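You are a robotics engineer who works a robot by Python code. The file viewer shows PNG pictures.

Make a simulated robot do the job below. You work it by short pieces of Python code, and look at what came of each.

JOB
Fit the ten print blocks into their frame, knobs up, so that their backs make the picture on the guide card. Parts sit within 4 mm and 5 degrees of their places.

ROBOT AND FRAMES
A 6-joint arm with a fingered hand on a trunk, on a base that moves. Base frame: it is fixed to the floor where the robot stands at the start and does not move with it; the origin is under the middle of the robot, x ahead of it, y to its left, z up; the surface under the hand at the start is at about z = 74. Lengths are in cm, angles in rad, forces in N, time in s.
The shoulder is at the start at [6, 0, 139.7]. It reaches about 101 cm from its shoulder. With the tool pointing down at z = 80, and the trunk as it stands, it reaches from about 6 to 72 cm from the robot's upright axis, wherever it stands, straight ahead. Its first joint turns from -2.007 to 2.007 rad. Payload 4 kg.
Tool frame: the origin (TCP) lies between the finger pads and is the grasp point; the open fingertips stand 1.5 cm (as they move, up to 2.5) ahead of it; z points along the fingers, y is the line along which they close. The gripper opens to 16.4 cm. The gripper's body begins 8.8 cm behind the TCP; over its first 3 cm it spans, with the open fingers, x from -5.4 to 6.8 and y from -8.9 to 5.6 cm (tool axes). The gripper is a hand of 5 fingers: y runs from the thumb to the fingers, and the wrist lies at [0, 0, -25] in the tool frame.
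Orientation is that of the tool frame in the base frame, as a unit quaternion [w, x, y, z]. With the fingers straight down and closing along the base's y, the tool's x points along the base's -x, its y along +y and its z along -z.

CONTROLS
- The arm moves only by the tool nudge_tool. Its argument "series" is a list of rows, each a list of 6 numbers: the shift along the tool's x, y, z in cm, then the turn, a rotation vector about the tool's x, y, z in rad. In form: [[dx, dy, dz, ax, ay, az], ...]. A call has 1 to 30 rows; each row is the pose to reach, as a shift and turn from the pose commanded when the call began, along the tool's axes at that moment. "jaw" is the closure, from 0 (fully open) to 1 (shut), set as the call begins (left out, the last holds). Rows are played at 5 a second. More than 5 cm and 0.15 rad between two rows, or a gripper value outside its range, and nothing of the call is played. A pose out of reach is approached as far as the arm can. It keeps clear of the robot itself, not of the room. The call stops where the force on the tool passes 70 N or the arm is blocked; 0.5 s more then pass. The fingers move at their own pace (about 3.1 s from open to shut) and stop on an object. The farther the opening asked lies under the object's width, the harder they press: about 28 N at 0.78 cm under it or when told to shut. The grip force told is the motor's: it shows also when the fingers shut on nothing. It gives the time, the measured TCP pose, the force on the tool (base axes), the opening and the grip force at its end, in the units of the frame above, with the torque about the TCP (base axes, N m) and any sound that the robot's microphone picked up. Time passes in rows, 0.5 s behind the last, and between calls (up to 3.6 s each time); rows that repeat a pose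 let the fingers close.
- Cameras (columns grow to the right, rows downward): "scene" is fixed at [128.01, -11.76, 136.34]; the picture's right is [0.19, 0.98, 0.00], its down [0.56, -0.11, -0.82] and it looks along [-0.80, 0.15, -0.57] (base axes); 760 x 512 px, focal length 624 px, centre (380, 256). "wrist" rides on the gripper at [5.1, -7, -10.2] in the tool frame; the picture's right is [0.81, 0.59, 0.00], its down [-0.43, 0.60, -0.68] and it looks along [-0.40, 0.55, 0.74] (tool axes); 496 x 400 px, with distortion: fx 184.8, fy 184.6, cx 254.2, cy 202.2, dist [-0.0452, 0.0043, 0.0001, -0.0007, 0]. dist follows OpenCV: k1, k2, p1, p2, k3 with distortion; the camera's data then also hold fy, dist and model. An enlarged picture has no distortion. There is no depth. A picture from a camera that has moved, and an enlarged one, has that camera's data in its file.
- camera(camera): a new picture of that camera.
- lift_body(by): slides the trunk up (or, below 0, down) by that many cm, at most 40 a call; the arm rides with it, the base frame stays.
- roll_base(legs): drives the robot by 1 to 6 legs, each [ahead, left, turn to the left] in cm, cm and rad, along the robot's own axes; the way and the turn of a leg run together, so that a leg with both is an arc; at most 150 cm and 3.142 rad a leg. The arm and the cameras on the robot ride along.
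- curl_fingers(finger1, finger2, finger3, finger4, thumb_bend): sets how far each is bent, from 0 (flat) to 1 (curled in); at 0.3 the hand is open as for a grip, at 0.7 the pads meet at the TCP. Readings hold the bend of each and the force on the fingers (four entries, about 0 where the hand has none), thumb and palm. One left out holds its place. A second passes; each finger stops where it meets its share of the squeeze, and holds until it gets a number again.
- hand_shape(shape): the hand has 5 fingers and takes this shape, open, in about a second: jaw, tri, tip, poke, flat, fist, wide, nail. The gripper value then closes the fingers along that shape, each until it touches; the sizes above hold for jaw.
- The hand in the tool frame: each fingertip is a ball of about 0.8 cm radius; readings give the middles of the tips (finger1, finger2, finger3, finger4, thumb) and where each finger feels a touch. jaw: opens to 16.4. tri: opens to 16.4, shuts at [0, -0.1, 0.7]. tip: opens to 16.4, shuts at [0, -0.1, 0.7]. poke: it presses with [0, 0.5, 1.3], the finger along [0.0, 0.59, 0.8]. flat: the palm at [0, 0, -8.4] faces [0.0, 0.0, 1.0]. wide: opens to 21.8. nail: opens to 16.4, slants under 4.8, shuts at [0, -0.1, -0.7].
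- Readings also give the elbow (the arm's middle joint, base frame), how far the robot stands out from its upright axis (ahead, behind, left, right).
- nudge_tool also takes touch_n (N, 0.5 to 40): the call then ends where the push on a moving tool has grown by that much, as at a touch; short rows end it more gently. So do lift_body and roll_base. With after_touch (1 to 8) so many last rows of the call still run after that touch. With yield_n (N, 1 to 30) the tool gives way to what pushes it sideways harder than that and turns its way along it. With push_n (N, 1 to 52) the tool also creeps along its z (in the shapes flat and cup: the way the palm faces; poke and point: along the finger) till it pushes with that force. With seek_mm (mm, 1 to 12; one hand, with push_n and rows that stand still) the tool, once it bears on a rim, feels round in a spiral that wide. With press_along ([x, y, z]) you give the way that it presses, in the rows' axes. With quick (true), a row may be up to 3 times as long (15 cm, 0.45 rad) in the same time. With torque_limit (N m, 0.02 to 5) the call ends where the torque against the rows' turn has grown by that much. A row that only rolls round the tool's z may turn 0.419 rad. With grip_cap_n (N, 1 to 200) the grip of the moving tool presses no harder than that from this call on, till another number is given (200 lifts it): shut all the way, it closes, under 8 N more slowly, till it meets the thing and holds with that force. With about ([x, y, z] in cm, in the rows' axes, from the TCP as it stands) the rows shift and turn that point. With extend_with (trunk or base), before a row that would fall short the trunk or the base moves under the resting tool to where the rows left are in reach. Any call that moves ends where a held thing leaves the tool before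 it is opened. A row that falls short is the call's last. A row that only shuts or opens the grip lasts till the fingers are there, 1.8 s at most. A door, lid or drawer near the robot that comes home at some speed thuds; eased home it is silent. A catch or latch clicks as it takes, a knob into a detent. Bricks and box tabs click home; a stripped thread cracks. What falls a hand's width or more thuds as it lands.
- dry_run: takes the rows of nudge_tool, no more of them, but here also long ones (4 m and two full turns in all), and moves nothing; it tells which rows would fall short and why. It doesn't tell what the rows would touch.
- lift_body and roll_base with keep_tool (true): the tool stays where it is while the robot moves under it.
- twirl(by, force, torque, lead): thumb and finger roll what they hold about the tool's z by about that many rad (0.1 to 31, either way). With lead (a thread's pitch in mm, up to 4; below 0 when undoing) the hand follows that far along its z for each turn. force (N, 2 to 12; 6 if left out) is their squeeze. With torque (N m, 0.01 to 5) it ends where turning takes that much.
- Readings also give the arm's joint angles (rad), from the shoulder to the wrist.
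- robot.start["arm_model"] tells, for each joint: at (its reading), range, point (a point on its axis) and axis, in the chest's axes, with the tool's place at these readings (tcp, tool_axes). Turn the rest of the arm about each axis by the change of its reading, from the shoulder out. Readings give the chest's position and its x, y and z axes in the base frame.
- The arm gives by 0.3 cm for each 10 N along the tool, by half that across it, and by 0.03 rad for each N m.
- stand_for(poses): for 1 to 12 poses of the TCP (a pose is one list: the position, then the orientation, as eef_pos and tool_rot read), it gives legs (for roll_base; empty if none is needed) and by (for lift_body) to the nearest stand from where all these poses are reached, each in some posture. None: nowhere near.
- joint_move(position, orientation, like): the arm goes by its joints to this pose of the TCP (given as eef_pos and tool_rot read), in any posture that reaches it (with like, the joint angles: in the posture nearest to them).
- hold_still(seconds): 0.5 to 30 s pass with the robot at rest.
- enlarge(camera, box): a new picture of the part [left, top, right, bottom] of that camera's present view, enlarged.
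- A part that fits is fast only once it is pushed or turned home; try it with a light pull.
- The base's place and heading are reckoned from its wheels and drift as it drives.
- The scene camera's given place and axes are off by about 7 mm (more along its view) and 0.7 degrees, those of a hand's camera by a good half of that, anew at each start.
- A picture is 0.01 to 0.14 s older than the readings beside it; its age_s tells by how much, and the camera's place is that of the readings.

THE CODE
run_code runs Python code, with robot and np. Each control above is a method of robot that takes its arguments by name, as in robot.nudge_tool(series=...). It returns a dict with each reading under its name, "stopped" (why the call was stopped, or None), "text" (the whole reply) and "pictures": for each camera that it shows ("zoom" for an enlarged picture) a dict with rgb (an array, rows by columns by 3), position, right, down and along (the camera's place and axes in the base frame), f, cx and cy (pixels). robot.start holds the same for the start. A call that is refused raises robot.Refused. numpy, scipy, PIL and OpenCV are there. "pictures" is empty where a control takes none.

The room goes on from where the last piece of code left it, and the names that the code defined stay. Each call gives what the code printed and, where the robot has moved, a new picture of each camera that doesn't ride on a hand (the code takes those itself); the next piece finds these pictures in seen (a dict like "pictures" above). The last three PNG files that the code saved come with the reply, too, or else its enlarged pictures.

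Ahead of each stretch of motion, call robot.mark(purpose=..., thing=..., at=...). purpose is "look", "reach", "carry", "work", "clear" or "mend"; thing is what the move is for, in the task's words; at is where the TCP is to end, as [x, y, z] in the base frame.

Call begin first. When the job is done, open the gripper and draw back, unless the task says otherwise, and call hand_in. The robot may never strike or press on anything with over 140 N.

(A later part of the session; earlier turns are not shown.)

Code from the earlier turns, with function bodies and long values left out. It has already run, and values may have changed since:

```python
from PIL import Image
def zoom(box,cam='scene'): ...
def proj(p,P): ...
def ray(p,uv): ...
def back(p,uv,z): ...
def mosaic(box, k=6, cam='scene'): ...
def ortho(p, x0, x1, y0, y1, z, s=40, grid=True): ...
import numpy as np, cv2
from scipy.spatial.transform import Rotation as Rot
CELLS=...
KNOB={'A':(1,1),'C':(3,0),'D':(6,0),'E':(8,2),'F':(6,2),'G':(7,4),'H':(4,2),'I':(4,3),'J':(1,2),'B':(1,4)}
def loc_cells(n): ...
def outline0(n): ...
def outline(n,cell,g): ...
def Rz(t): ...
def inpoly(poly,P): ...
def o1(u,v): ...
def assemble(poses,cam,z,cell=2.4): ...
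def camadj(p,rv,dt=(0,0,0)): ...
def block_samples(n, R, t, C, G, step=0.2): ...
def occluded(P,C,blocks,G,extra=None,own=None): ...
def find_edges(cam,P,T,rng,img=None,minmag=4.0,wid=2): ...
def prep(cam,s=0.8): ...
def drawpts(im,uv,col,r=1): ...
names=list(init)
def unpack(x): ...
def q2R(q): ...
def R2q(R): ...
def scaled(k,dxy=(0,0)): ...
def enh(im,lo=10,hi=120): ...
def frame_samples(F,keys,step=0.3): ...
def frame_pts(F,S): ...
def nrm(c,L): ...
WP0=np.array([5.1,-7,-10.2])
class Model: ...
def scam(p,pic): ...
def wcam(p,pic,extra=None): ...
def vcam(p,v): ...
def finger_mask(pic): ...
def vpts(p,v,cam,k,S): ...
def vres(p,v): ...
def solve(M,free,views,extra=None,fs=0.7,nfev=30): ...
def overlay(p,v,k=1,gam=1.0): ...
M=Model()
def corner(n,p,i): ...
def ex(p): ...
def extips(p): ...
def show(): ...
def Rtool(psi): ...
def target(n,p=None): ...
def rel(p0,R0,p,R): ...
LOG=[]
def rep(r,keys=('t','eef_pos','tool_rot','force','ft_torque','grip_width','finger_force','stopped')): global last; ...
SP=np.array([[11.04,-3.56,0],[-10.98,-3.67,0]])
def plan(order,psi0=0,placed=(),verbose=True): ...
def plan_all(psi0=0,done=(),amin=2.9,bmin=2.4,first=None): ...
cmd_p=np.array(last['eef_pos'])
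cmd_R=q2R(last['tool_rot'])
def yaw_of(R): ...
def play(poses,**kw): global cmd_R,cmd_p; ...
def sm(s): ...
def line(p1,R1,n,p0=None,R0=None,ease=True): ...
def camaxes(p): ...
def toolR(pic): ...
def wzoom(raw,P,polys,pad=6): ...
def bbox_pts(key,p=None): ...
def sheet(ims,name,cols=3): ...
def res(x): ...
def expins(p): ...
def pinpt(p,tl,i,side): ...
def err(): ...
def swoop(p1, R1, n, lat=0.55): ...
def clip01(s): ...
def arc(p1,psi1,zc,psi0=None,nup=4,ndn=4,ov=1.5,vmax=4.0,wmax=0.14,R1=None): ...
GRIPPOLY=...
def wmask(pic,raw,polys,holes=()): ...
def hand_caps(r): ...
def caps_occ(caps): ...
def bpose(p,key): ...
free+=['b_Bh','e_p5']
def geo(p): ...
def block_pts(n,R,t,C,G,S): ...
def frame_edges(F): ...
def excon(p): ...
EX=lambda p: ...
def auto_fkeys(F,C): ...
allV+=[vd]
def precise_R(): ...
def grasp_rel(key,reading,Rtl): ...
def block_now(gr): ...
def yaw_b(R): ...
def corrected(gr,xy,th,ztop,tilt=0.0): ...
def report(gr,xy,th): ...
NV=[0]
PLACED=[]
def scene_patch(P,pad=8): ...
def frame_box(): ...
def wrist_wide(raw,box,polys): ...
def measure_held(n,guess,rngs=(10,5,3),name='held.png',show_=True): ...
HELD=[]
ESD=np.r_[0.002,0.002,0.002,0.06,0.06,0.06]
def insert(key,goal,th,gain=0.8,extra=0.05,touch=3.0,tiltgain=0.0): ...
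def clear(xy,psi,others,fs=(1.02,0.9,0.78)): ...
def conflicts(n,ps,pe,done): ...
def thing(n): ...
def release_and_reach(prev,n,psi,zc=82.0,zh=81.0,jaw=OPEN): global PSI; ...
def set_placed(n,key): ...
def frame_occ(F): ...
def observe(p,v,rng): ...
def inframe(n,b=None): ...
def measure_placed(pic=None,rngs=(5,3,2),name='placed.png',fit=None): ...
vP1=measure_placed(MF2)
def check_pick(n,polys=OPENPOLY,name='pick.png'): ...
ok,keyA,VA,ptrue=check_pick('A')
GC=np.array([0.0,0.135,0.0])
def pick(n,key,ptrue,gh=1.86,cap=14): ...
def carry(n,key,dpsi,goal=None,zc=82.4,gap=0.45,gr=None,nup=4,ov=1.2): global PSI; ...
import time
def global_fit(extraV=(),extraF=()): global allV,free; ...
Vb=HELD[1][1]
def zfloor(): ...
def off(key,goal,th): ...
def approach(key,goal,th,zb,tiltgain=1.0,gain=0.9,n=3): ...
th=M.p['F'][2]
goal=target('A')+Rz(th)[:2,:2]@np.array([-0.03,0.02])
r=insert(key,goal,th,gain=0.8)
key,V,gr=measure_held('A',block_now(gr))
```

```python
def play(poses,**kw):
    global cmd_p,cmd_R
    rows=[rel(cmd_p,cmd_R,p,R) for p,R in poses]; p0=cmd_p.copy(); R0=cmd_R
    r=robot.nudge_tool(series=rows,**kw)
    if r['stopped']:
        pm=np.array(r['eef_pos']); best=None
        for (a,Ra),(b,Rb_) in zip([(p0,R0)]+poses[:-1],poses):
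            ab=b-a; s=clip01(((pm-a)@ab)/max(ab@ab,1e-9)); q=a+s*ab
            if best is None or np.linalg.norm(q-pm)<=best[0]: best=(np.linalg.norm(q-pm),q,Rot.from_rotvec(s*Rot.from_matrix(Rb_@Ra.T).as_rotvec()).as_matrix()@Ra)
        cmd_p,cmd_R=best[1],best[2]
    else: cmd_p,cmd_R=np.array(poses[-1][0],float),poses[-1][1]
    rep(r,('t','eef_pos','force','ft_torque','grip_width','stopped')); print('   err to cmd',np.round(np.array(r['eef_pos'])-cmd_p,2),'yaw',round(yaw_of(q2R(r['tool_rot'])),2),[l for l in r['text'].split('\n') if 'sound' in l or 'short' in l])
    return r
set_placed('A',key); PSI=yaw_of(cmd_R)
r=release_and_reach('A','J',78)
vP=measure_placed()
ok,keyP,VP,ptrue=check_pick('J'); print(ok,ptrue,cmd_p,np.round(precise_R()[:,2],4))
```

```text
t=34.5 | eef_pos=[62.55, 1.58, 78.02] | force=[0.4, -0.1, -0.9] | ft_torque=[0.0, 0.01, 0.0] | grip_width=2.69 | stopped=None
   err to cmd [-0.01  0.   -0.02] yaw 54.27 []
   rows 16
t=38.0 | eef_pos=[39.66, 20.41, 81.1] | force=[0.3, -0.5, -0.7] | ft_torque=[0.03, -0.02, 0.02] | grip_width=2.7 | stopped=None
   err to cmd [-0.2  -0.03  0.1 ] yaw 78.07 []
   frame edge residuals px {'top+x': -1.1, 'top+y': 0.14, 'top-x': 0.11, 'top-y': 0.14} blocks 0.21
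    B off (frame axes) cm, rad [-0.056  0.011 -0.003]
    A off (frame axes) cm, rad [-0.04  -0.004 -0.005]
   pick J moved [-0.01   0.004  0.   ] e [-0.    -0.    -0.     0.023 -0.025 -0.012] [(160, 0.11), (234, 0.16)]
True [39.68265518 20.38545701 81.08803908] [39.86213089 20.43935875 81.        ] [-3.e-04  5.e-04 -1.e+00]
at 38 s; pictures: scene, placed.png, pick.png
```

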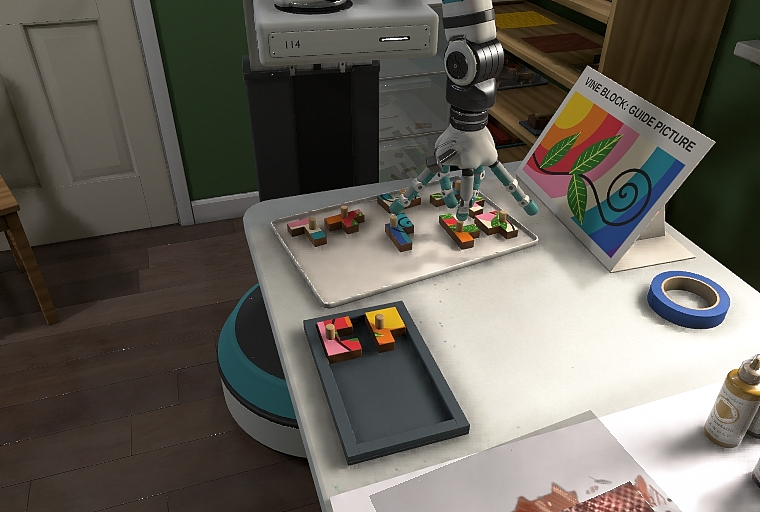

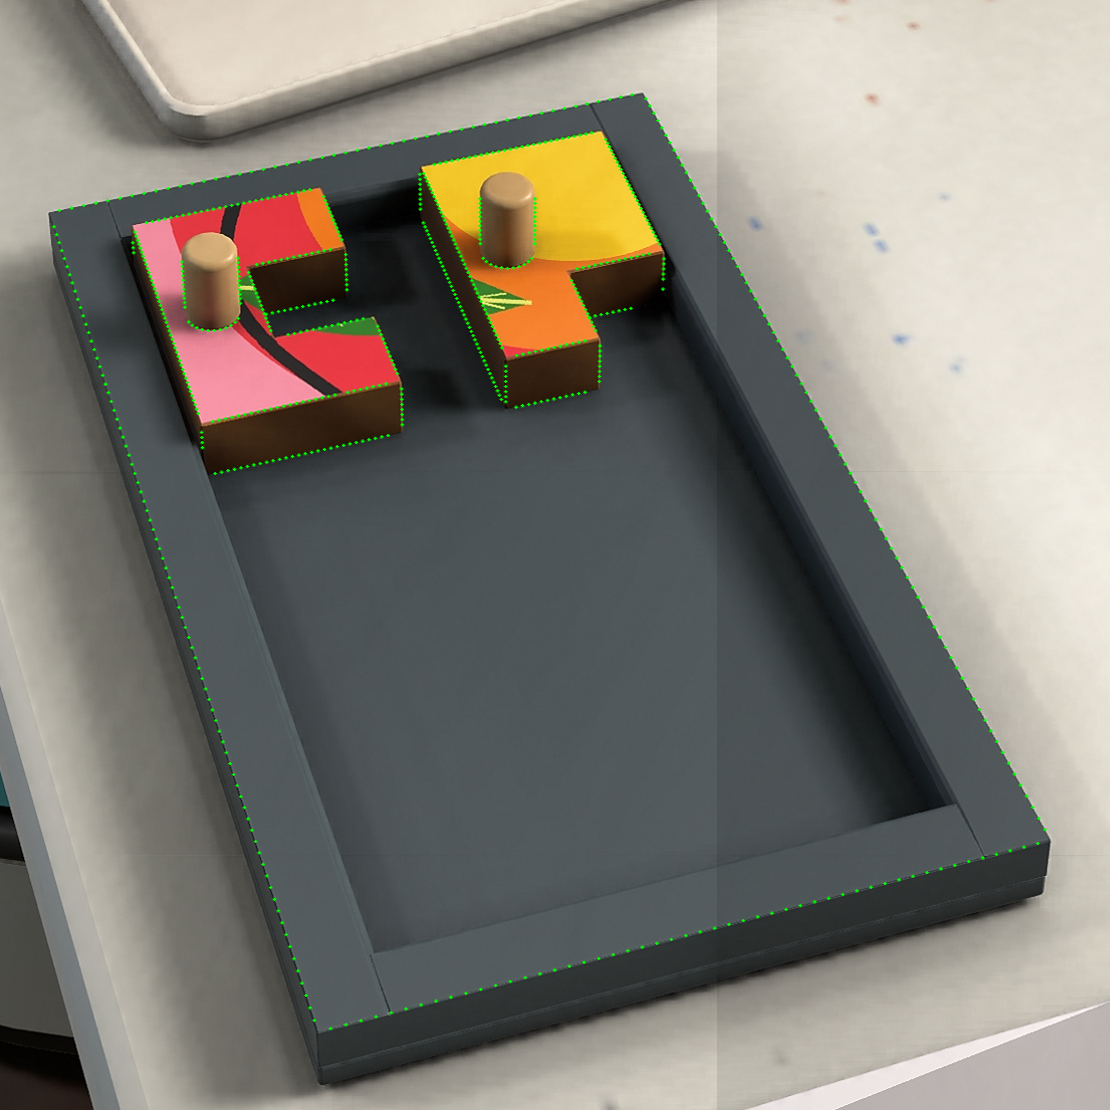

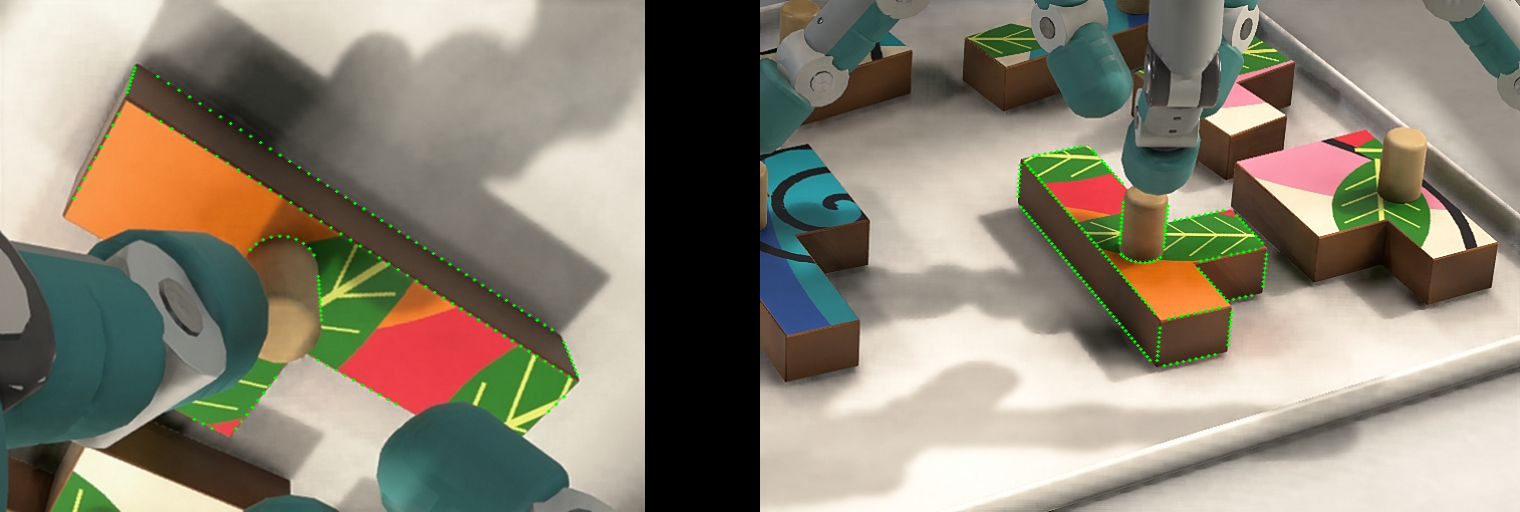

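```python
GC=np.array([-0.03,0.07,0.0])
def pick(n,key,ptrue,gh=1.86,cap=18):
    b=M.p['b_'+key]; g=np.r_[b[:2],M.p['zt'][0]+gh]-cmd_R@GC
    robot.mark(purpose='reach',thing=thing(n),at=[float(a) for a in g])
    r=play(swoop(g-0.4*(ptrue-cmd_p),cmd_R,6,0.5),touch_n=5)
    assert not r['stopped']
    r=play([(cmd_p,cmd_R)]*2,jaw=1.0,grip_cap_n=cap)
    print('   ',r['bend'],r['finger forces'],'aim',np.round(g,2))
    assert 0.7<r['grip_width']<1.5 and min(r['finger forces'][1],r['finger forces'][2],r['finger forces'][4])>2
    Rt_=precise_R(); R,t=bpose(M.p,key)
    return (Rt_.T@R,np.array([GC[0],GC[1],1.68]))
def carry(n,key,dpsi,goal=None,zc=82.4,gap=0.5,gr=None,nup=4,ndn=4,ov=1.2,wmax=0.14):
    global PSI
    goal=target(n) if goal is None else goal
    d=np.degrees(M.p['F'][2]-M.p['b_'+key][2]); d+=360*np.round((dpsi-d)/360)
    psi=PSI+d; R1=Rz(np.radians(d))@cmd_R
    p=np.r_[goal,zfloor()+3.2+gap]-R1@gr[1]
    path=arc(p,psi,zc,nup=nup,ndn=ndn,ov=ov,R1=R1,wmax=wmax); print('   rows',len(path),'psi',round(psi,1))
    assert len(path)<=30
    d=robot.dry_run(series=[rel(cmd_p,cmd_R,a,b) for a,b in path])['text']; print('   ',d.split('\n')[0]); assert 'every row is in reach' in d
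    robot.mark(purpose='carry',thing=thing(n),at=[float(p[0]),float(p[1]),float(zfloor()+1.6+gr[1][2])])
    r=play(path); PSI=psi; print('   ',r['bend'],r['finger forces'],r['fingertips'][0],r['fingertips'][3]); return r
gr=pick('J',keyP,ptrue)
r=carry('J',keyP,-183,gr=gr,nup=3,ndn=3,wmax=0.145,gap=0.6)
key,V,gr=measure_held('J',block_now(gr),rngs=(14,10,5,3),name='hJ.png'); HELD.append((key,V)); print(gr[1]); off(key,target('J'),M.p['F'][2])
```

```text
t=39.9 | eef_pos=[39.81, 20.19, 77.92] | force=[-0.6, -0.2, -0.1] | ft_torque=[0.01, -0.02, -0.01] | grip_width=2.7 | stopped=None
   err to cmd [-0.18 -0.23  0.07] yaw 78.07 []
t=41.4 | eef_pos=[39.82, 20.2, 77.94] | force=[0.4, -0.7, 0.3] | ft_torque=[0.03, -0.02, 0.01] | grip_width=0.74 | stopped=None
   err to cmd [-0.17 -0.22  0.09] yaw 78.07 []
    [0.12, 0.69, 0.68, 0.11, 0.68] [0.0, 7.1, 9.3, 0.1, 12.2, 0.0] aim [39.91 20.4  77.88]
   rows 29 psi -104.8
    would fall short: row 26, 27, 28, 29 (row 26: joint 6 at its end (1 is at the shoulder); short by 0.5 cm and 3.019 rad; another posture of the arm reaches the last pose; with extend_with the robot looks for a place from which the rows are in reach)
Traceback (most recent call last):
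  File "code47", line 25, in <module>
    r=carry('J',keyP,-183,gr=gr,nup=3,ndn=3,wmax=0.145,gap=0.6)
  File "code47", line 21, in carry
    d=robot.dry_run(series=[rel(cmd_p,cmd_R,a,b) for a,b in path])['text']; print('   ',d.split('\n')[0]); assert 'every row is in reach' in d
                                                                                                                  ^^^^^^^^^^^^^^^^^^^^^^^^^^^^
AssertionError
at 41 s; pictures: scene
```

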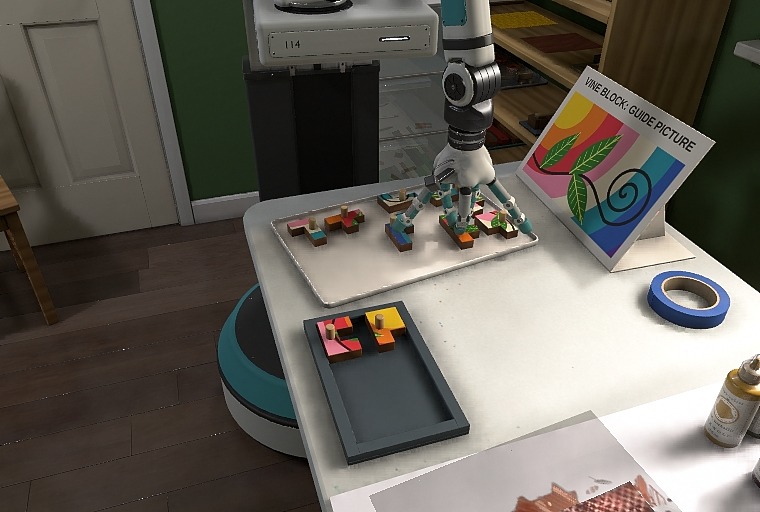

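```python
def mkrows(poses):
    rows=[]; prev=np.zeros(3)
    for p,R in poses:
        r=np.array(rel(cmd_p,cmd_R,p,R)); a=np.linalg.norm(r[3:])
        if a>1e-6:
            alt=r[3:]*(a-2*np.pi)/a
            if np.linalg.norm(alt-prev)<np.linalg.norm(r[3:]-prev): r[3:]=alt
        prev=r[3:]; rows.append([float(x) for x in r])
    return rows
import inspect
def play(poses,**kw):
    global cmd_p,cmd_R
    rows=mkrows(poses); p0=cmd_p.copy(); R0=cmd_R
    r=robot.nudge_tool(series=rows,**kw)
    if r['stopped']:
        pm=np.array(r['eef_pos']); best=None
        for (a,Ra),(b,Rb_) in zip([(p0,R0)]+poses[:-1],poses):
            ab=b-a; s=clip01(((pm-a)@ab)/max(ab@ab,1e-9)); q=a+s*ab
            if best is None or np.linalg.norm(q-pm)<=best[0]: best=(np.linalg.norm(q-pm),q,Rot.from_rotvec(s*Rot.from_matrix(Rb_@Ra.T).as_rotvec()).as_matrix()@Ra)
        cmd_p,cmd_R=best[1],best[2]
    else: cmd_p,cmd_R=np.array(poses[-1][0],float),poses[-1][1]
    rep(r,('t','eef_pos','force','ft_torque','grip_width','stopped')); print('   err to cmd',np.round(np.array(r['eef_pos'])-cmd_p,2),'yaw',round(yaw_of(q2R(r['tool_rot'])),2),[l for l in r['text'].split('\n') if 'sound' in l or 'short' in l])
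    return r
def carry(n,key,dpsi,goal=None,zc=82.4,gap=0.5,gr=None,nup=4,ndn=4,ov=1.2,wmax=0.14,dry=False):
    global PSI
    goal=target(n) if goal is None else goal
    d=np.degrees(M.p['F'][2]-yaw_b(precise_R()@gr[0])); d+=360*np.round((dpsi-d)/360)
    psi=PSI+d; R1=Rz(np.radians(d))@cmd_R
    p=np.r_[goal,zfloor()+3.2+gap]-R1@gr[1]
    path=arc(p,psi,zc,nup=nup,ndn=ndn,ov=ov,R1=R1,wmax=wmax); print('   rows',len(path),'psi',round(psi,1))
    assert len(path)<=30
    d=robot.dry_run(series=mkrows(path))['text']; print('   ',d.split('\n')[0]); assert 'every row is in reach' in d
    if dry: return
    robot.mark(purpose='carry',thing=thing(n),at=[float(p[0]),float(p[1]),float(zfloor()+1.6+gr[1][2])])
    r=play(path); PSI=psi; print('   ',r['bend'],r['finger forces'],r['fingertips'][0],r['fingertips'][3]); return r
print(last['fingertips'],last.get('touch'),last['finger_force'])
def measure_grip(n,key0,name='grip.png'):
    NV[0]+=1; key=n+'h%d'%NV[0]; eid='q%d'%NV[0]
    raw=robot.camera(camera='wrist')['pictures']['wrist']; raw['Rt']=toolR(raw); b=M.p['b_'+key0]
    M.p['b_'+key]=np.array([b[0],b[1],b[2],M.p['zt'][0]+0.05,0,0]); M.prior['b_'+key]=(M.p['b_'+key].copy(),np.r_[1,1,1,0.15,0.03,0.03])
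    M.p['e_'+eid]=np.zeros(6); M.prior['e_'+eid]=(np.zeros(6),ESD); pres=[m for m in names if m not in PLACED and m!=n]+[key]; P=bbox_pts(key)
    za=wzoom(raw,P,GRIPPOLY,pad=10); zs=scene_patch(P)
    V=[dict(type='w',pic=za,blocks=[key],present=pres,id=eid,mask=za['mask'],w=0.6,step=0.15),dict(type='s',pic=zs,blocks=[key],present=pres,id='s'+eid,occ=caps_occ(hand_caps(last)),step=0.15)]
    for rng in (16,10,5,3):
        for v in V: observe(M.p,v,rng)
        solve(M,['b_'+key,'e_'+eid],V,fs=max(rng/4,0.6))
    print('   grip',np.round(M.p['b_'+key]-np.r_[b,M.p['zt'][0],0,0],3),'e',np.round(M.p['e_'+eid][3:],3),[(len(x:=vres(M.p,v)),round(float(np.median(abs(x))),2) if len(x) else 0) for v in V])
    sheet([overlay(M.p,V[0],1.3),overlay(M.p,V[1])],name)
    Rb,tb=bpose(M.p,key); tcp=raw['position']-raw['Rt']@WP0+M.p['e_'+eid][3:]
    return raw['Rt'].T@Rb,raw['Rt'].T@(tb-tcp)
gr=measure_grip('J',keyP); print(gr[1])
carry('J',keyP,-183,gr=gr,nup=3,ndn=3,wmax=0.145,gap=0.6,dry=True)
```

```text
[[10.49, -3.39, -0.43], [0.72, 0.76, 0.66], [-0.72, 0.92, 0.76], [-10.68, -3.43, -0.61], [0.01, -1.22, 0.58]] [None, [0.33, 0.52, 0.64], [-0.42, 0.53, 0.75], None, [-0.1, -0.74, 0.69]] 12.5
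   grip [ 0.081 -0.066 -0.009  0.055 -0.008 -0.006] e [-0.002  0.022  0.007] [(139, 0.08), (228, 0.12)]
[-0.14013974 -0.08183874  1.8125365 ]
   rows 29 psi -104.3
    every row is in reach
at 41 s; pictures: scene, grip.png
```

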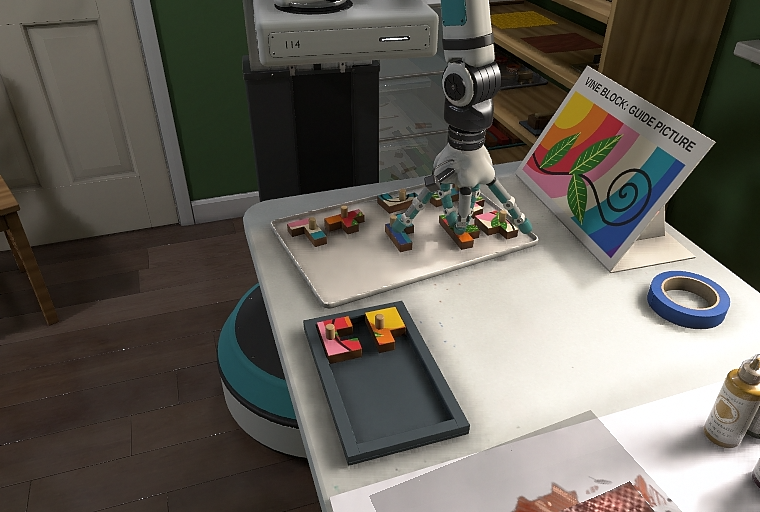

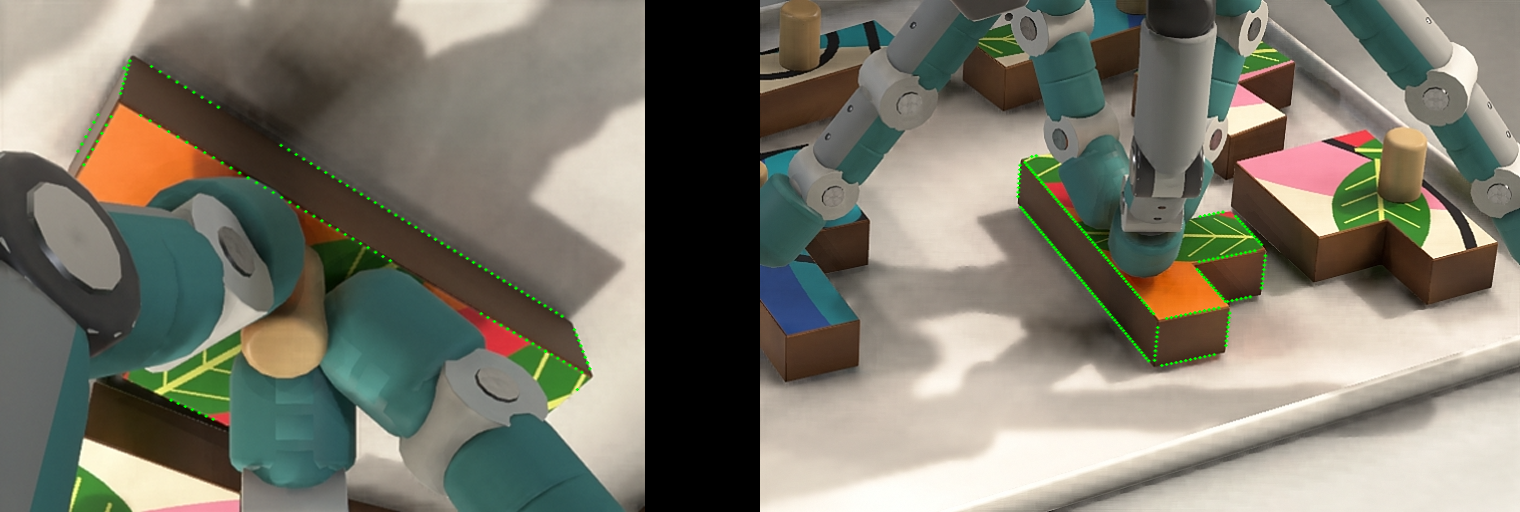

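```python
r=carry('J',keyP,-183,gr=gr,nup=3,ndn=3,wmax=0.145,gap=0.6)
key,V,gr=measure_held('J',block_now(gr),rngs=(14,10,5,3),name='hJ.png'); HELD.append((key,V)); print(gr[1]); off(key,target('J'),M.p['F'][2])
```

```text
rows 29 psi -104.3
    every row is in reach
t=47.7 | eef_pos=[62.98, -0.64, 80.58] | force=[0.1, -0.2, 0.1] | ft_torque=[-0.04, -0.01, -0.01] | grip_width=0.78 | stopped=None
   err to cmd [ 0.06 -0.01  0.18] yaw -103.81 []
    [0.2, 0.69, 0.68, 0.27, 0.67] [0.1, 7.0, 8.7, 0.0, 12.6, 0.0] [9.5, -3.1, 0.29] [-8.8, -2.84, 0.64]
   held Jh9 [ 6.2788e+01 -6.9900e-01  7.6000e-02  7.8642e+01  2.8000e-02 -5.0000e-03] sd [0.024 0.01  0.003 0.026 0.007 0.006] e [ 0.001  0.001 -0.    -0.031  0.022 -0.041] [(122, 0.14), (226, 0.28), (204, 0.31)]
[-0.09884815 -0.17394856  1.93821314]
   off (frame axes) [-0.     0.081] yaw -0.0366 bottom over floor [2.14 2.33] tilt [-0.005 -0.028]
at 48 s; pictures: scene
```

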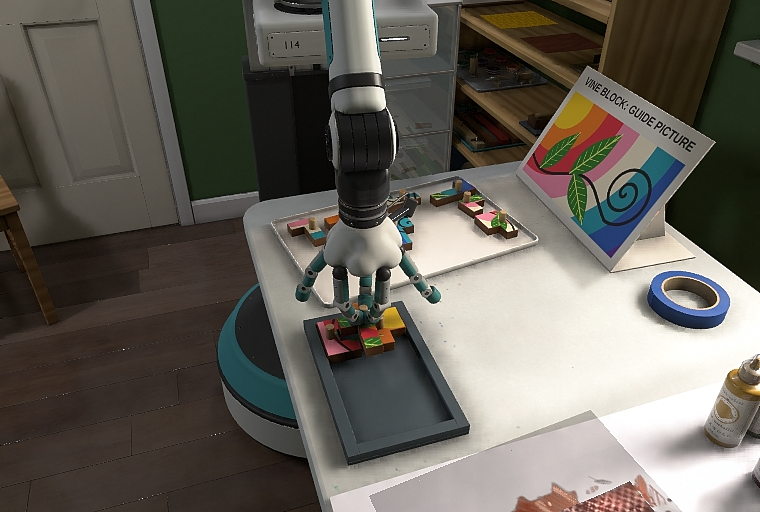

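View /workdir/runs/start0/hJ.png

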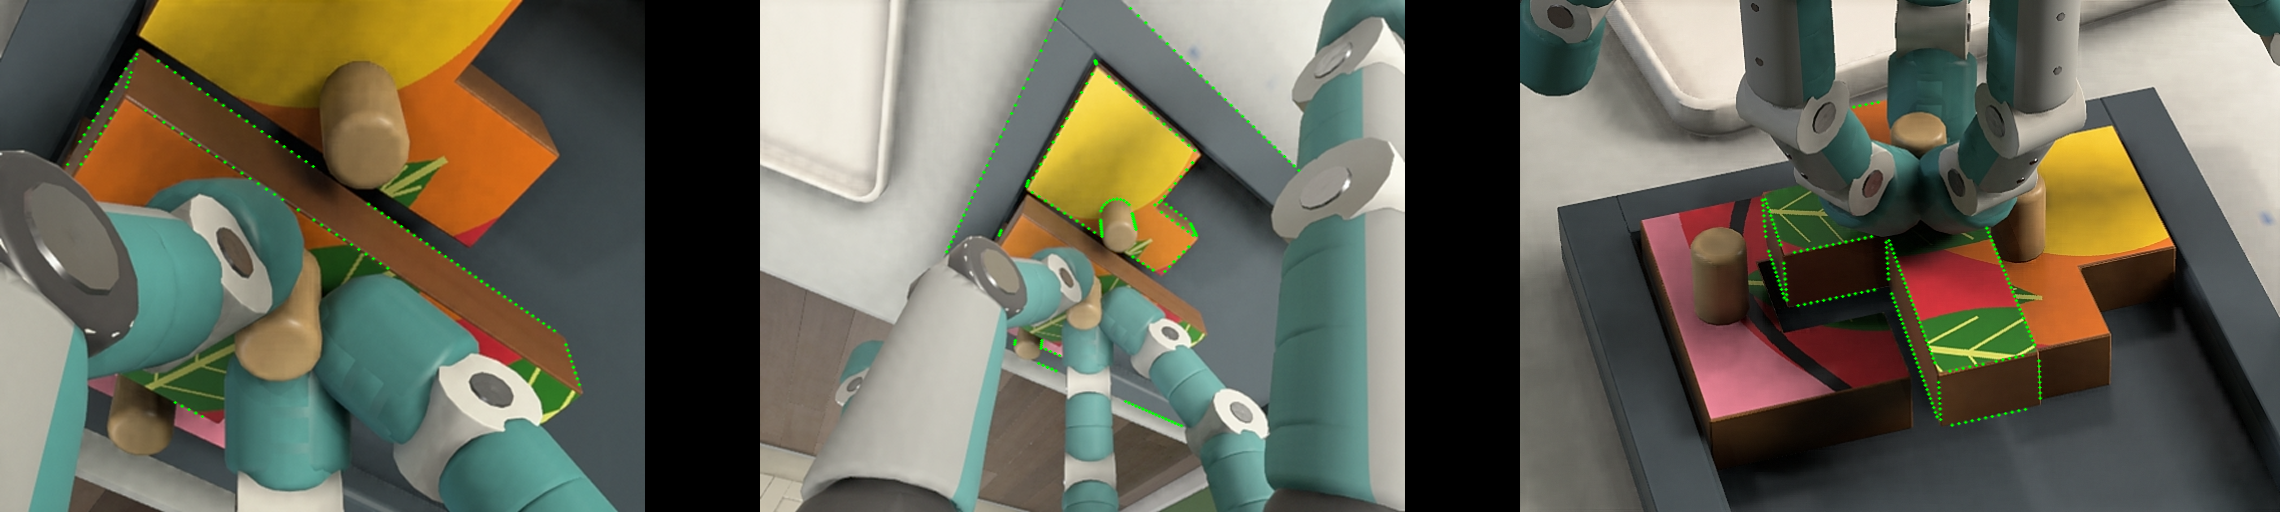

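```python
from scipy.optimize import minimize
OWN={c:n for n in CELLS for c in CELLS[n]}
PAIRS=[]
for (c,rw),n in OWN.items():
    for dc,dr in ((1,0),(-1,0),(0,1),(0,-1)):
        m=OWN.get((c+dc,rw+dr),'wall')
        if m==n or (m!='wall' and m<n): continue
        nr=np.array([dc,-dr],float); ctr=np.array([(c-4)*2.4,(2-rw)*2.4])+1.2*nr
        for s in (-1.15,1.15): PAIRS.append((n,m,ctr+s*np.array([-nr[1],nr[0]]),nr))
KN={n:np.array([(KNOB[n][0]-4)*2.4,(2-KNOB[n][1])*2.4]) for n in names}
def gaps(D):
    def disp(n,q):
        if n=='wall' : return np.zeros(2)
        v=q-KN[n]; return D[n][:2]+D[n][2]*np.array([-v[1],v[0]])
    return [(n,m,0.1+(disp(m,q)-disp(n,q))@nr) for n,m,q,nr in PAIRS if n in D and (m in D or m=='wall')]
def best_goal(n):
    todo=[m for m in names if m not in PLACED]; fixed={m:inframe(m) for m in PLACED}
    def mk(x): return {**fixed,**{m:x[3*i:3*i+3]*[1,1,0.25] for i,m in enumerate(todo)}}
    def cost(x): return np.log(sum(np.exp(-(g+(0.03 if b=='wall' else 0))/0.03) for a,b,g in gaps(mk(x)) if a in todo or b in todo))
    x=minimize(cost,np.zeros(3*len(todo)),method='L-BFGS-B').x; D=mk(x); d=D[n]; F=M.p['F']
    print('   goal offset',np.round(d,3),'least gap',round(min(g for a,b,g in gaps(D) if n in(a,b)),3),'least of rest',round(min(g for a,b,g in gaps(D) if a in todo or b in todo),3))
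    return target(n)+Rz(F[2])[:2,:2]@d[:2],F[2]+d[2]
def gaps_held(key):
    n=key[0]; Rb,tb=bpose(M.p,key); bot=tb-Rb[:,2]*1.6
    D={m:inframe(m) for m in PLACED}; D[n]=inframe(n,np.r_[bot[:2],yaw_b(Rb)]); out={}
    for a,b,g in gaps(D):
        if n in (a,b): o=b if a==n else a; out[o]=round(float(min(out.get(o,9),g)),3)
    print('   gaps under the block',out); return min(out.values())
goal,th=best_goal('J'); off(key,goal,th)
r=approach(key,goal,th,1.6+0.2)
key,V,gr=measure_held('J',block_now(gr),name='hJ.png'); HELD.append((key,V)); print(gr[1]); off(key,goal,th); gaps_held(key)
```

```text
goal offset [-0.033  0.005 -0.003] least gap 0.063 least of rest 0.063
   off (frame axes) [0.032 0.076] yaw -0.0332 bottom over floor [2.14 2.33] tilt [-0.005 -0.028]
   correction [-0.007  0.008 -0.45 ] 0.0332
t=48.8 | eef_pos=[63.01, -0.62, 80.12] | force=[-0.5, -0.5, -0.6] | ft_torque=[-0.03, 0.0, 0.03] | grip_width=0.75 | stopped=None
   err to cmd [0.1  0.   0.17] yaw -102.34 []
   held Jh10 [ 6.2716e+01 -7.5600e-01  1.0000e-01  7.8248e+01  6.0000e-03  3.0000e-03] sd [0.023 0.01  0.003 0.026 0.007 0.005] e [ 0.001 -0.     0.     0.045  0.032 -0.061] [(121, 0.12), (237, 0.22), (197, 0.24)]
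[-0.14150923 -0.25603213  1.877333  ]
   off (frame axes) [-0.059  0.002] yaw -0.0083 bottom over floor [1.83 1.87] tilt [ 0.003 -0.006]
   gaps under the block {'A': 0.063, 'wall': -0.006, 'B': 0.018}
at 49 s; pictures: scene
```

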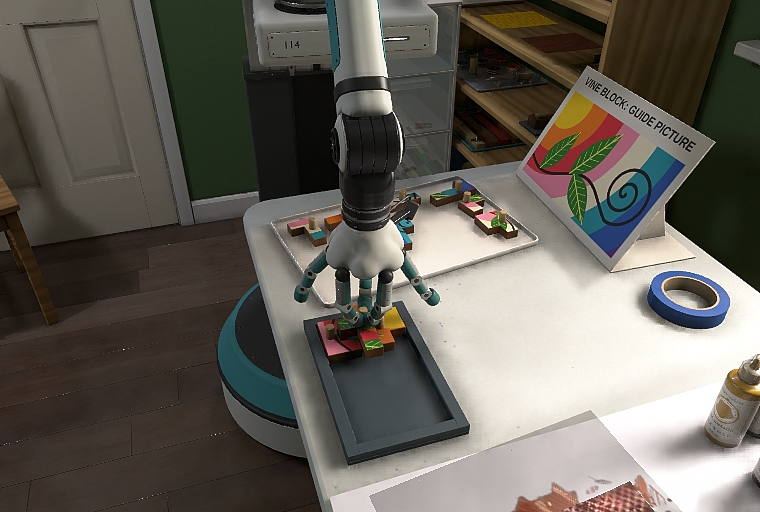

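```python
def insert(key,goal,th,gain=0.9,extra=0.05,touch=3.0,tiltgain=0.0,dyaw=0.0):
    Rb,tb=bpose(M.p,key); mid=tb-Rb[:,2]*1.4
    dth=(th-yaw_b(Rb)+np.pi)%(2*np.pi)-np.pi+dyaw; D=Rz(dth)
    if tiltgain: D=Rot.from_rotvec(tiltgain*np.cross(Rb[:,2],[0,0,1])).as_matrix()@D
    pm=tb+Rb[:,2]*1.75; d=np.r_[gain*(goal-mid[:2]),0]+D@(pm-mid)-(pm-mid)
    dz=tb[2]-1.6-zfloor()+extra; R1=D@cmd_R; p0=cmd_p.copy()
    print('   correction',np.round(d,3),round(dth,4),'down',round(dz,2))
    zs=[0.04,0.18]; n=max(int(np.ceil((dz-0.18)/0.42)),2); zs+=list(np.linspace(0.18,dz,n+1)[1:])
    return play([(p0+d-np.array([0,0,z_]),R1) for z_ in zs],touch_n=touch)
r=insert(key,goal,th); print(r['finger forces'],r['bend'])
key,V,gr=measure_held('J',block_now(gr),name='hJ2.png'); HELD.append((key,V)); print(gr[1]); off(key,goal,th); gaps_held(key)
Image.open('hJ2.png').save('cur.png')
```

```text
correction [0.053 0.003 0.   ] 0.0083 down 1.91
t=51.2 | eef_pos=[62.95, -0.6, 78.32] | force=[-0.3, 0.1, 0.0] | ft_torque=[0.02, 0.0, 0.04] | grip_width=0.68 | stopped=stopped in row 7: the force on the tool changed by as much as was asked; the commanded pose now lies on the row's line, as far along as the tool got
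   err to cmd [-0.01  0.02  0.  ] yaw -101.61 []
[0.0, 7.0, 9.8, 0.0, 14.3, 0.0] [0.2, 0.69, 0.68, 0.27, 0.68]
   held Jh11 [ 6.2722e+01 -6.8400e-01  1.1800e-01  7.6332e+01  5.0000e-03 -1.7000e-02] sd [0.033 0.018 0.005 0.037 0.011 0.009] e [ 0.002  0.     0.001  0.044  0.076 -0.069] [(54, 0.43), (238, 0.67), (135, 0.41)]
[-0.06476657 -0.21096978  1.99108329]
   off (frame axes) [-0.022  0.069] yaw 0.0089 bottom over floor [-0.12  0.05] tilt [-0.017 -0.005]
   gaps under the block {'A': -0.016, 'wall': 0.046, 'B': 0.076}
at 51 s; pictures: scene
```

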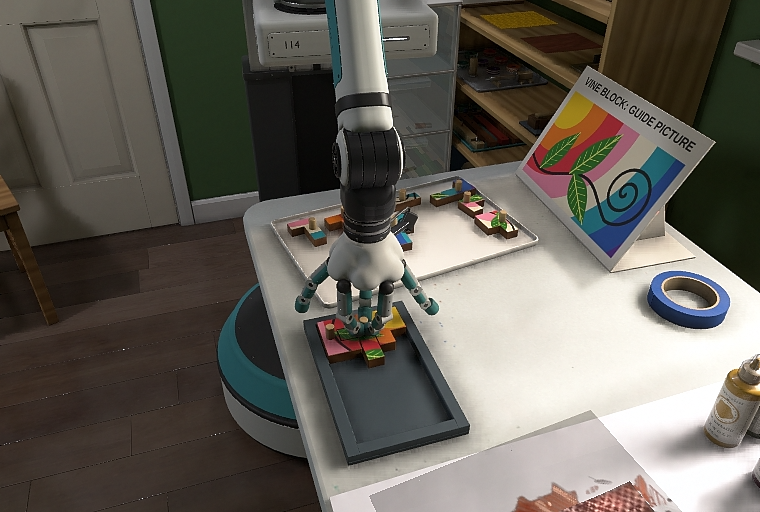

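```python
zs=zoom([305,295,431,380]); zw=zoom([200,60,340,215],'wrist')
sheet([cv2.resize(zs['rgb'],None,fx=1.4,fy=1.4,interpolation=cv2.INTER_CUBIC),cv2.resize(zw['rgb'],None,fx=1.8,fy=1.8,interpolation=cv2.INTER_CUBIC)],'seatJ.png')
```

```text
at 51 s; pictures: none, as the robot has not moved
```

View /workdir/runs/start0/seatJ.png

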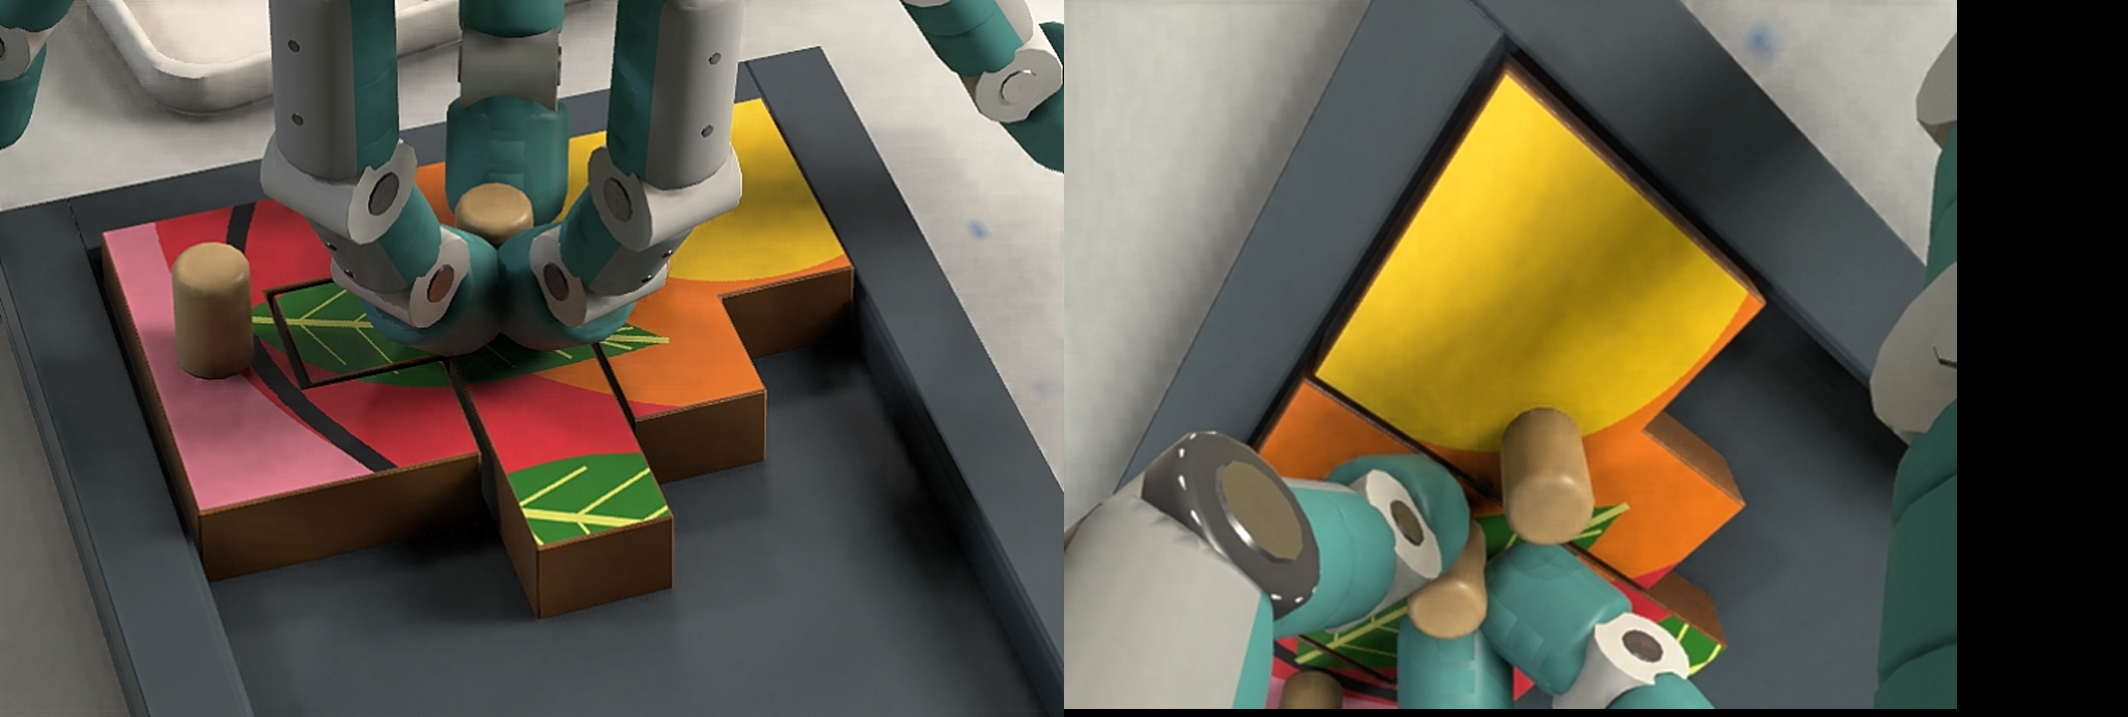

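```python
set_placed('J',key); PSI=yaw_of(cmd_R); print(PSI)
def plan(order,psi0,placed,amin=2.7,bmin=2.35):
    grid=np.arange(-250,121,5); best={psi0:(0,[])}; placed=list(placed)
    for i,n in enumerate(order):
        rest=[M.p['b_'+m][:2] for m in order[i+1:]]; pl=[target(m) for m in placed]; nb={}
        xy=M.p['b_'+n][:2]; q1=-np.degrees(np.arctan2(xy[1],xy[0]-6)); d0=(np.degrees(M.p['F'][2]-M.p['b_'+n][2])+180)%360-180
        for d in ([d0] if abs(d0)<160 else [d0,d0-360*np.sign(d0)]):
            for ps in grid:
                pe=ps+d
                if not(-245-q1<ps<65-q1 and -240<pe<62): continue
                a,b=clear(xy,ps,rest,(1.02,0.92,0.82)); a2,b2=clear(target(n),pe,pl)
                if min(a,a2)<amin or min(b,b2)<bmin: continue
                if max(xy[1]+(Rtool(ps)@s)[1] for s in SP)>37: continue
                cst,path=min((v[0]+abs(ps-k)**1.3+abs(d)**1.3,v[1]) for k,v in best.items())
                if pe not in nb or cst<nb[pe][0]: nb[pe]=(cst,path+[(n,int(ps),round(pe),round(float(min(a,a2)),1),round(float(min(b,b2)),1))])
        best=nb; placed.append(n)
        if not best: return (1e9,[])
    return min(best.values())
for o in ('CIHDFGE','CIHDFEG','CIHFDGE','CIHFGDE','CIHFGED','ICHDFGE','IHCDFGE','IHCFDGE','CHIDFGE','HICDFGE','HCIDFGE','CDIHFGE','IHCDFEG','IHCFGED','IHCDEFG','IHCGFDE'):
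    c,pth=plan(o,PSI,'BAJ'); print(o,round(c),pth)
```

```text
-101.96767169930253
CIHDFGE 2684 [('C', -30, -131, 3.6, 5.1), ('I', -60, -67, 2.8, 5.5), ('H', -55, -70, 3.7, 2.5), ('D', -70, -80, 2.9, 5.1), ('F', -115, 53, 2.9, 2.7), ('G', 35, -68, 3.1, 4.9), ('E', -65, 22, 3.2, 3.4)]
CIHDFEG 2861 [('C', -30, -131, 3.6, 5.1), ('I', -60, -67, 2.8, 5.5), ('H', -50, -65, 3.9, 2.6), ('D', -45, -55, 6.2, 4.8), ('F', -35, -227, 4.7, 2.7), ('E', -210, -123, 3.0, 3.5), ('G', -110, -213, 3.1, 3.4)]
CIHFDGE 2980 [('C', -30, -131, 3.6, 5.1), ('I', -60, -67, 2.8, 5.5), ('H', -55, -70, 3.7, 2.5), ('F', -130, 38, 4.6, 3.0), ('D', -20, -30, 3.2, 3.3), ('G', -40, -143, 3.8, 3.3), ('E', -155, -68, 2.8, 2.8)]
CIHFGDE 2740 [('C', -30, -131, 3.6, 5.1), ('I', -60, -67, 2.8, 5.5), ('H', -55, -70, 3.7, 2.5), ('F', -115, 53, 2.9, 2.7), ('G', 35, -68, 3.1, 4.9), ('D', -60, -70, 3.2, 4.5), ('E', -65, 22, 3.2, 3.4)]
CIHFGED 2869 [('C', -30, -131, 3.6, 5.1), ('I', -60, -67, 2.8, 5.5), ('H', -55, -70, 3.7, 2.5), ('F', -115, 53, 2.9, 2.7), ('G', 35, -68, 3.1, 4.9), ('E', -65, 22, 3.2, 3.4), ('D', -25, -35, 2.8, 3.5)]
ICHDFGE 2657 [('I', -60, -67, 3.4, 5.5), ('C', -25, -126, 3.1, 5.0), ('H', -55, -70, 3.7, 2.5), ('D', -70, -80, 2.9, 5.1), ('F', -115, 53, 2.9, 2.7), ('G', 35, -68, 3.1, 4.9), ('E', -65, 22, 3.2, 3.4)]
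IHCDFGE 2261 [('I', -60, -67, 3.4, 5.5), ('H', -55, -70, 4.8, 2.5), ('C', -65, -166, 3.8, 3.4), ('D', -160, -170, 2.8, 4.8), ('F', -145, 23, 3.0, 2.9), ('G', 35, -68, 3.1, 4.9), ('E', -65, 22, 3.2, 3.4)]
IHCFDGE 2385 [('I', -60, -67, 3.4, 5.5), ('H', -55, -70, 4.8, 2.5), ('C', -55, -156, 3.0, 3.6), ('F', -145, 23, 3.0, 3.4), ('D', -20, -30, 3.2, 3.3), ('G', -40, -143, 3.8, 3.3), ('E', -155, -68, 2.8, 2.8)]
CHIDFGE 1000000000 []
HICDFGE 1000000000 []
HCIDFGE 1000000000 []
CDIHFGE 2703 [('C', -50, -151, 2.8, 4.3), ('D', -100, -110, 3.9, 5.4), ('I', -60, -67, 2.8, 5.5), ('H', -55, -70, 3.7, 2.5), ('F', -115, 53, 2.9, 2.7), ('G', 35, -68, 3.1, 4.9), ('E', -65, 22, 3.2, 3.4)]
IHCDFEG 2457 [('I', -60, -67, 3.4, 5.5), ('H', -55, -70, 4.8, 2.5), ('C', -65, -166, 3.8, 3.4), ('D', -160, -170, 2.8, 4.8), ('F', -145, 23, 3.0, 2.9), ('E', -25, 62, 8.9, 2.7), ('G', 35, -68, 3.1, 3.3)]
IHCFGED 2378 [('I', -60, -67, 3.4, 5.5), ('H', -55, -70, 4.8, 2.5), ('C', -55, -156, 3.0, 3.6), ('F', -145, 23, 3.0, 3.4), ('G', -5, -108, 5.4, 4.0), ('E', -135, -48, 3.5, 3.3), ('D', -60, -70, 3.2, 4.5)]
IHCDEFG 2222 [('I', -60, -67, 3.4, 5.5), ('H', -55, -70, 4.8, 2.5), ('C', -75, -176, 3.0, 3.3), ('D', -185, -195, 5.8, 4.8), ('E', -205, -118, 3.5, 4.7), ('F', -125, 43, 4.7, 2.7), ('G', 35, -68, 3.1, 3.3)]
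IHCGFDE 2689 [('I', -60, -67, 3.4, 5.5), ('H', -45, -60, 4.6, 2.5), ('C', -35, -136, 3.2, 3.6), ('G', -110, -213, 3.4, 5.9), ('F', -145, 23, 3.0, 3.3), ('D', -20, -30, 3.2, 3.3), ('E', -30, 57, 3.7, 2.7)]
at 51 s; pictures: none, as the robot has not moved
```

```python
r=release_and_reach('J','I',-58)
vP=measure_placed()
ok,keyP,VP,ptrue=check_pick('I'); print(ok,ptrue,cmd_p,np.round(precise_R()[:,2],4))
```

```text
t=53.0 | eef_pos=[62.95, -0.61, 78.31] | force=[0.2, -0.5, -0.3] | ft_torque=[-0.01, -0.01, -0.02] | grip_width=2.68 | stopped=None
   err to cmd [-0.01  0.01 -0.01] yaw -101.61 []
   rows 18
t=57.0 | eef_pos=[38.03, 28.97, 80.95] | force=[-0.9, 0.8, 0.0] | ft_torque=[0.01, 0.0, -0.01] | grip_width=2.68 | stopped=None
   err to cmd [-0.23 -0.01 -0.05] yaw -57.74 []
   frame edge residuals px {'top+x': -0.95, 'top+y': 0.13, 'top-x': 0.12, 'top-y': 0.13} blocks 0.21
    B off (frame axes) cm, rad [-0.058  0.01  -0.003]
    A off (frame axes) cm, rad [-0.033  0.054  0.01 ]
    J off (frame axes) cm, rad [-0.092  0.03   0.01 ]
   pick I moved [-0.008 -0.007 -0.003] e [ 0.001 -0.     0.001  0.01   0.086  0.005] [(161, 0.27), (209, 0.25)]
True [38.04024621 29.05596465 80.95542278] [38.26041613 28.98197628 81.        ] [ 4.0e-04 -4.5e-03 -1.0e+00]
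at 57 s; pictures: scene, placed.png, pick.png
```

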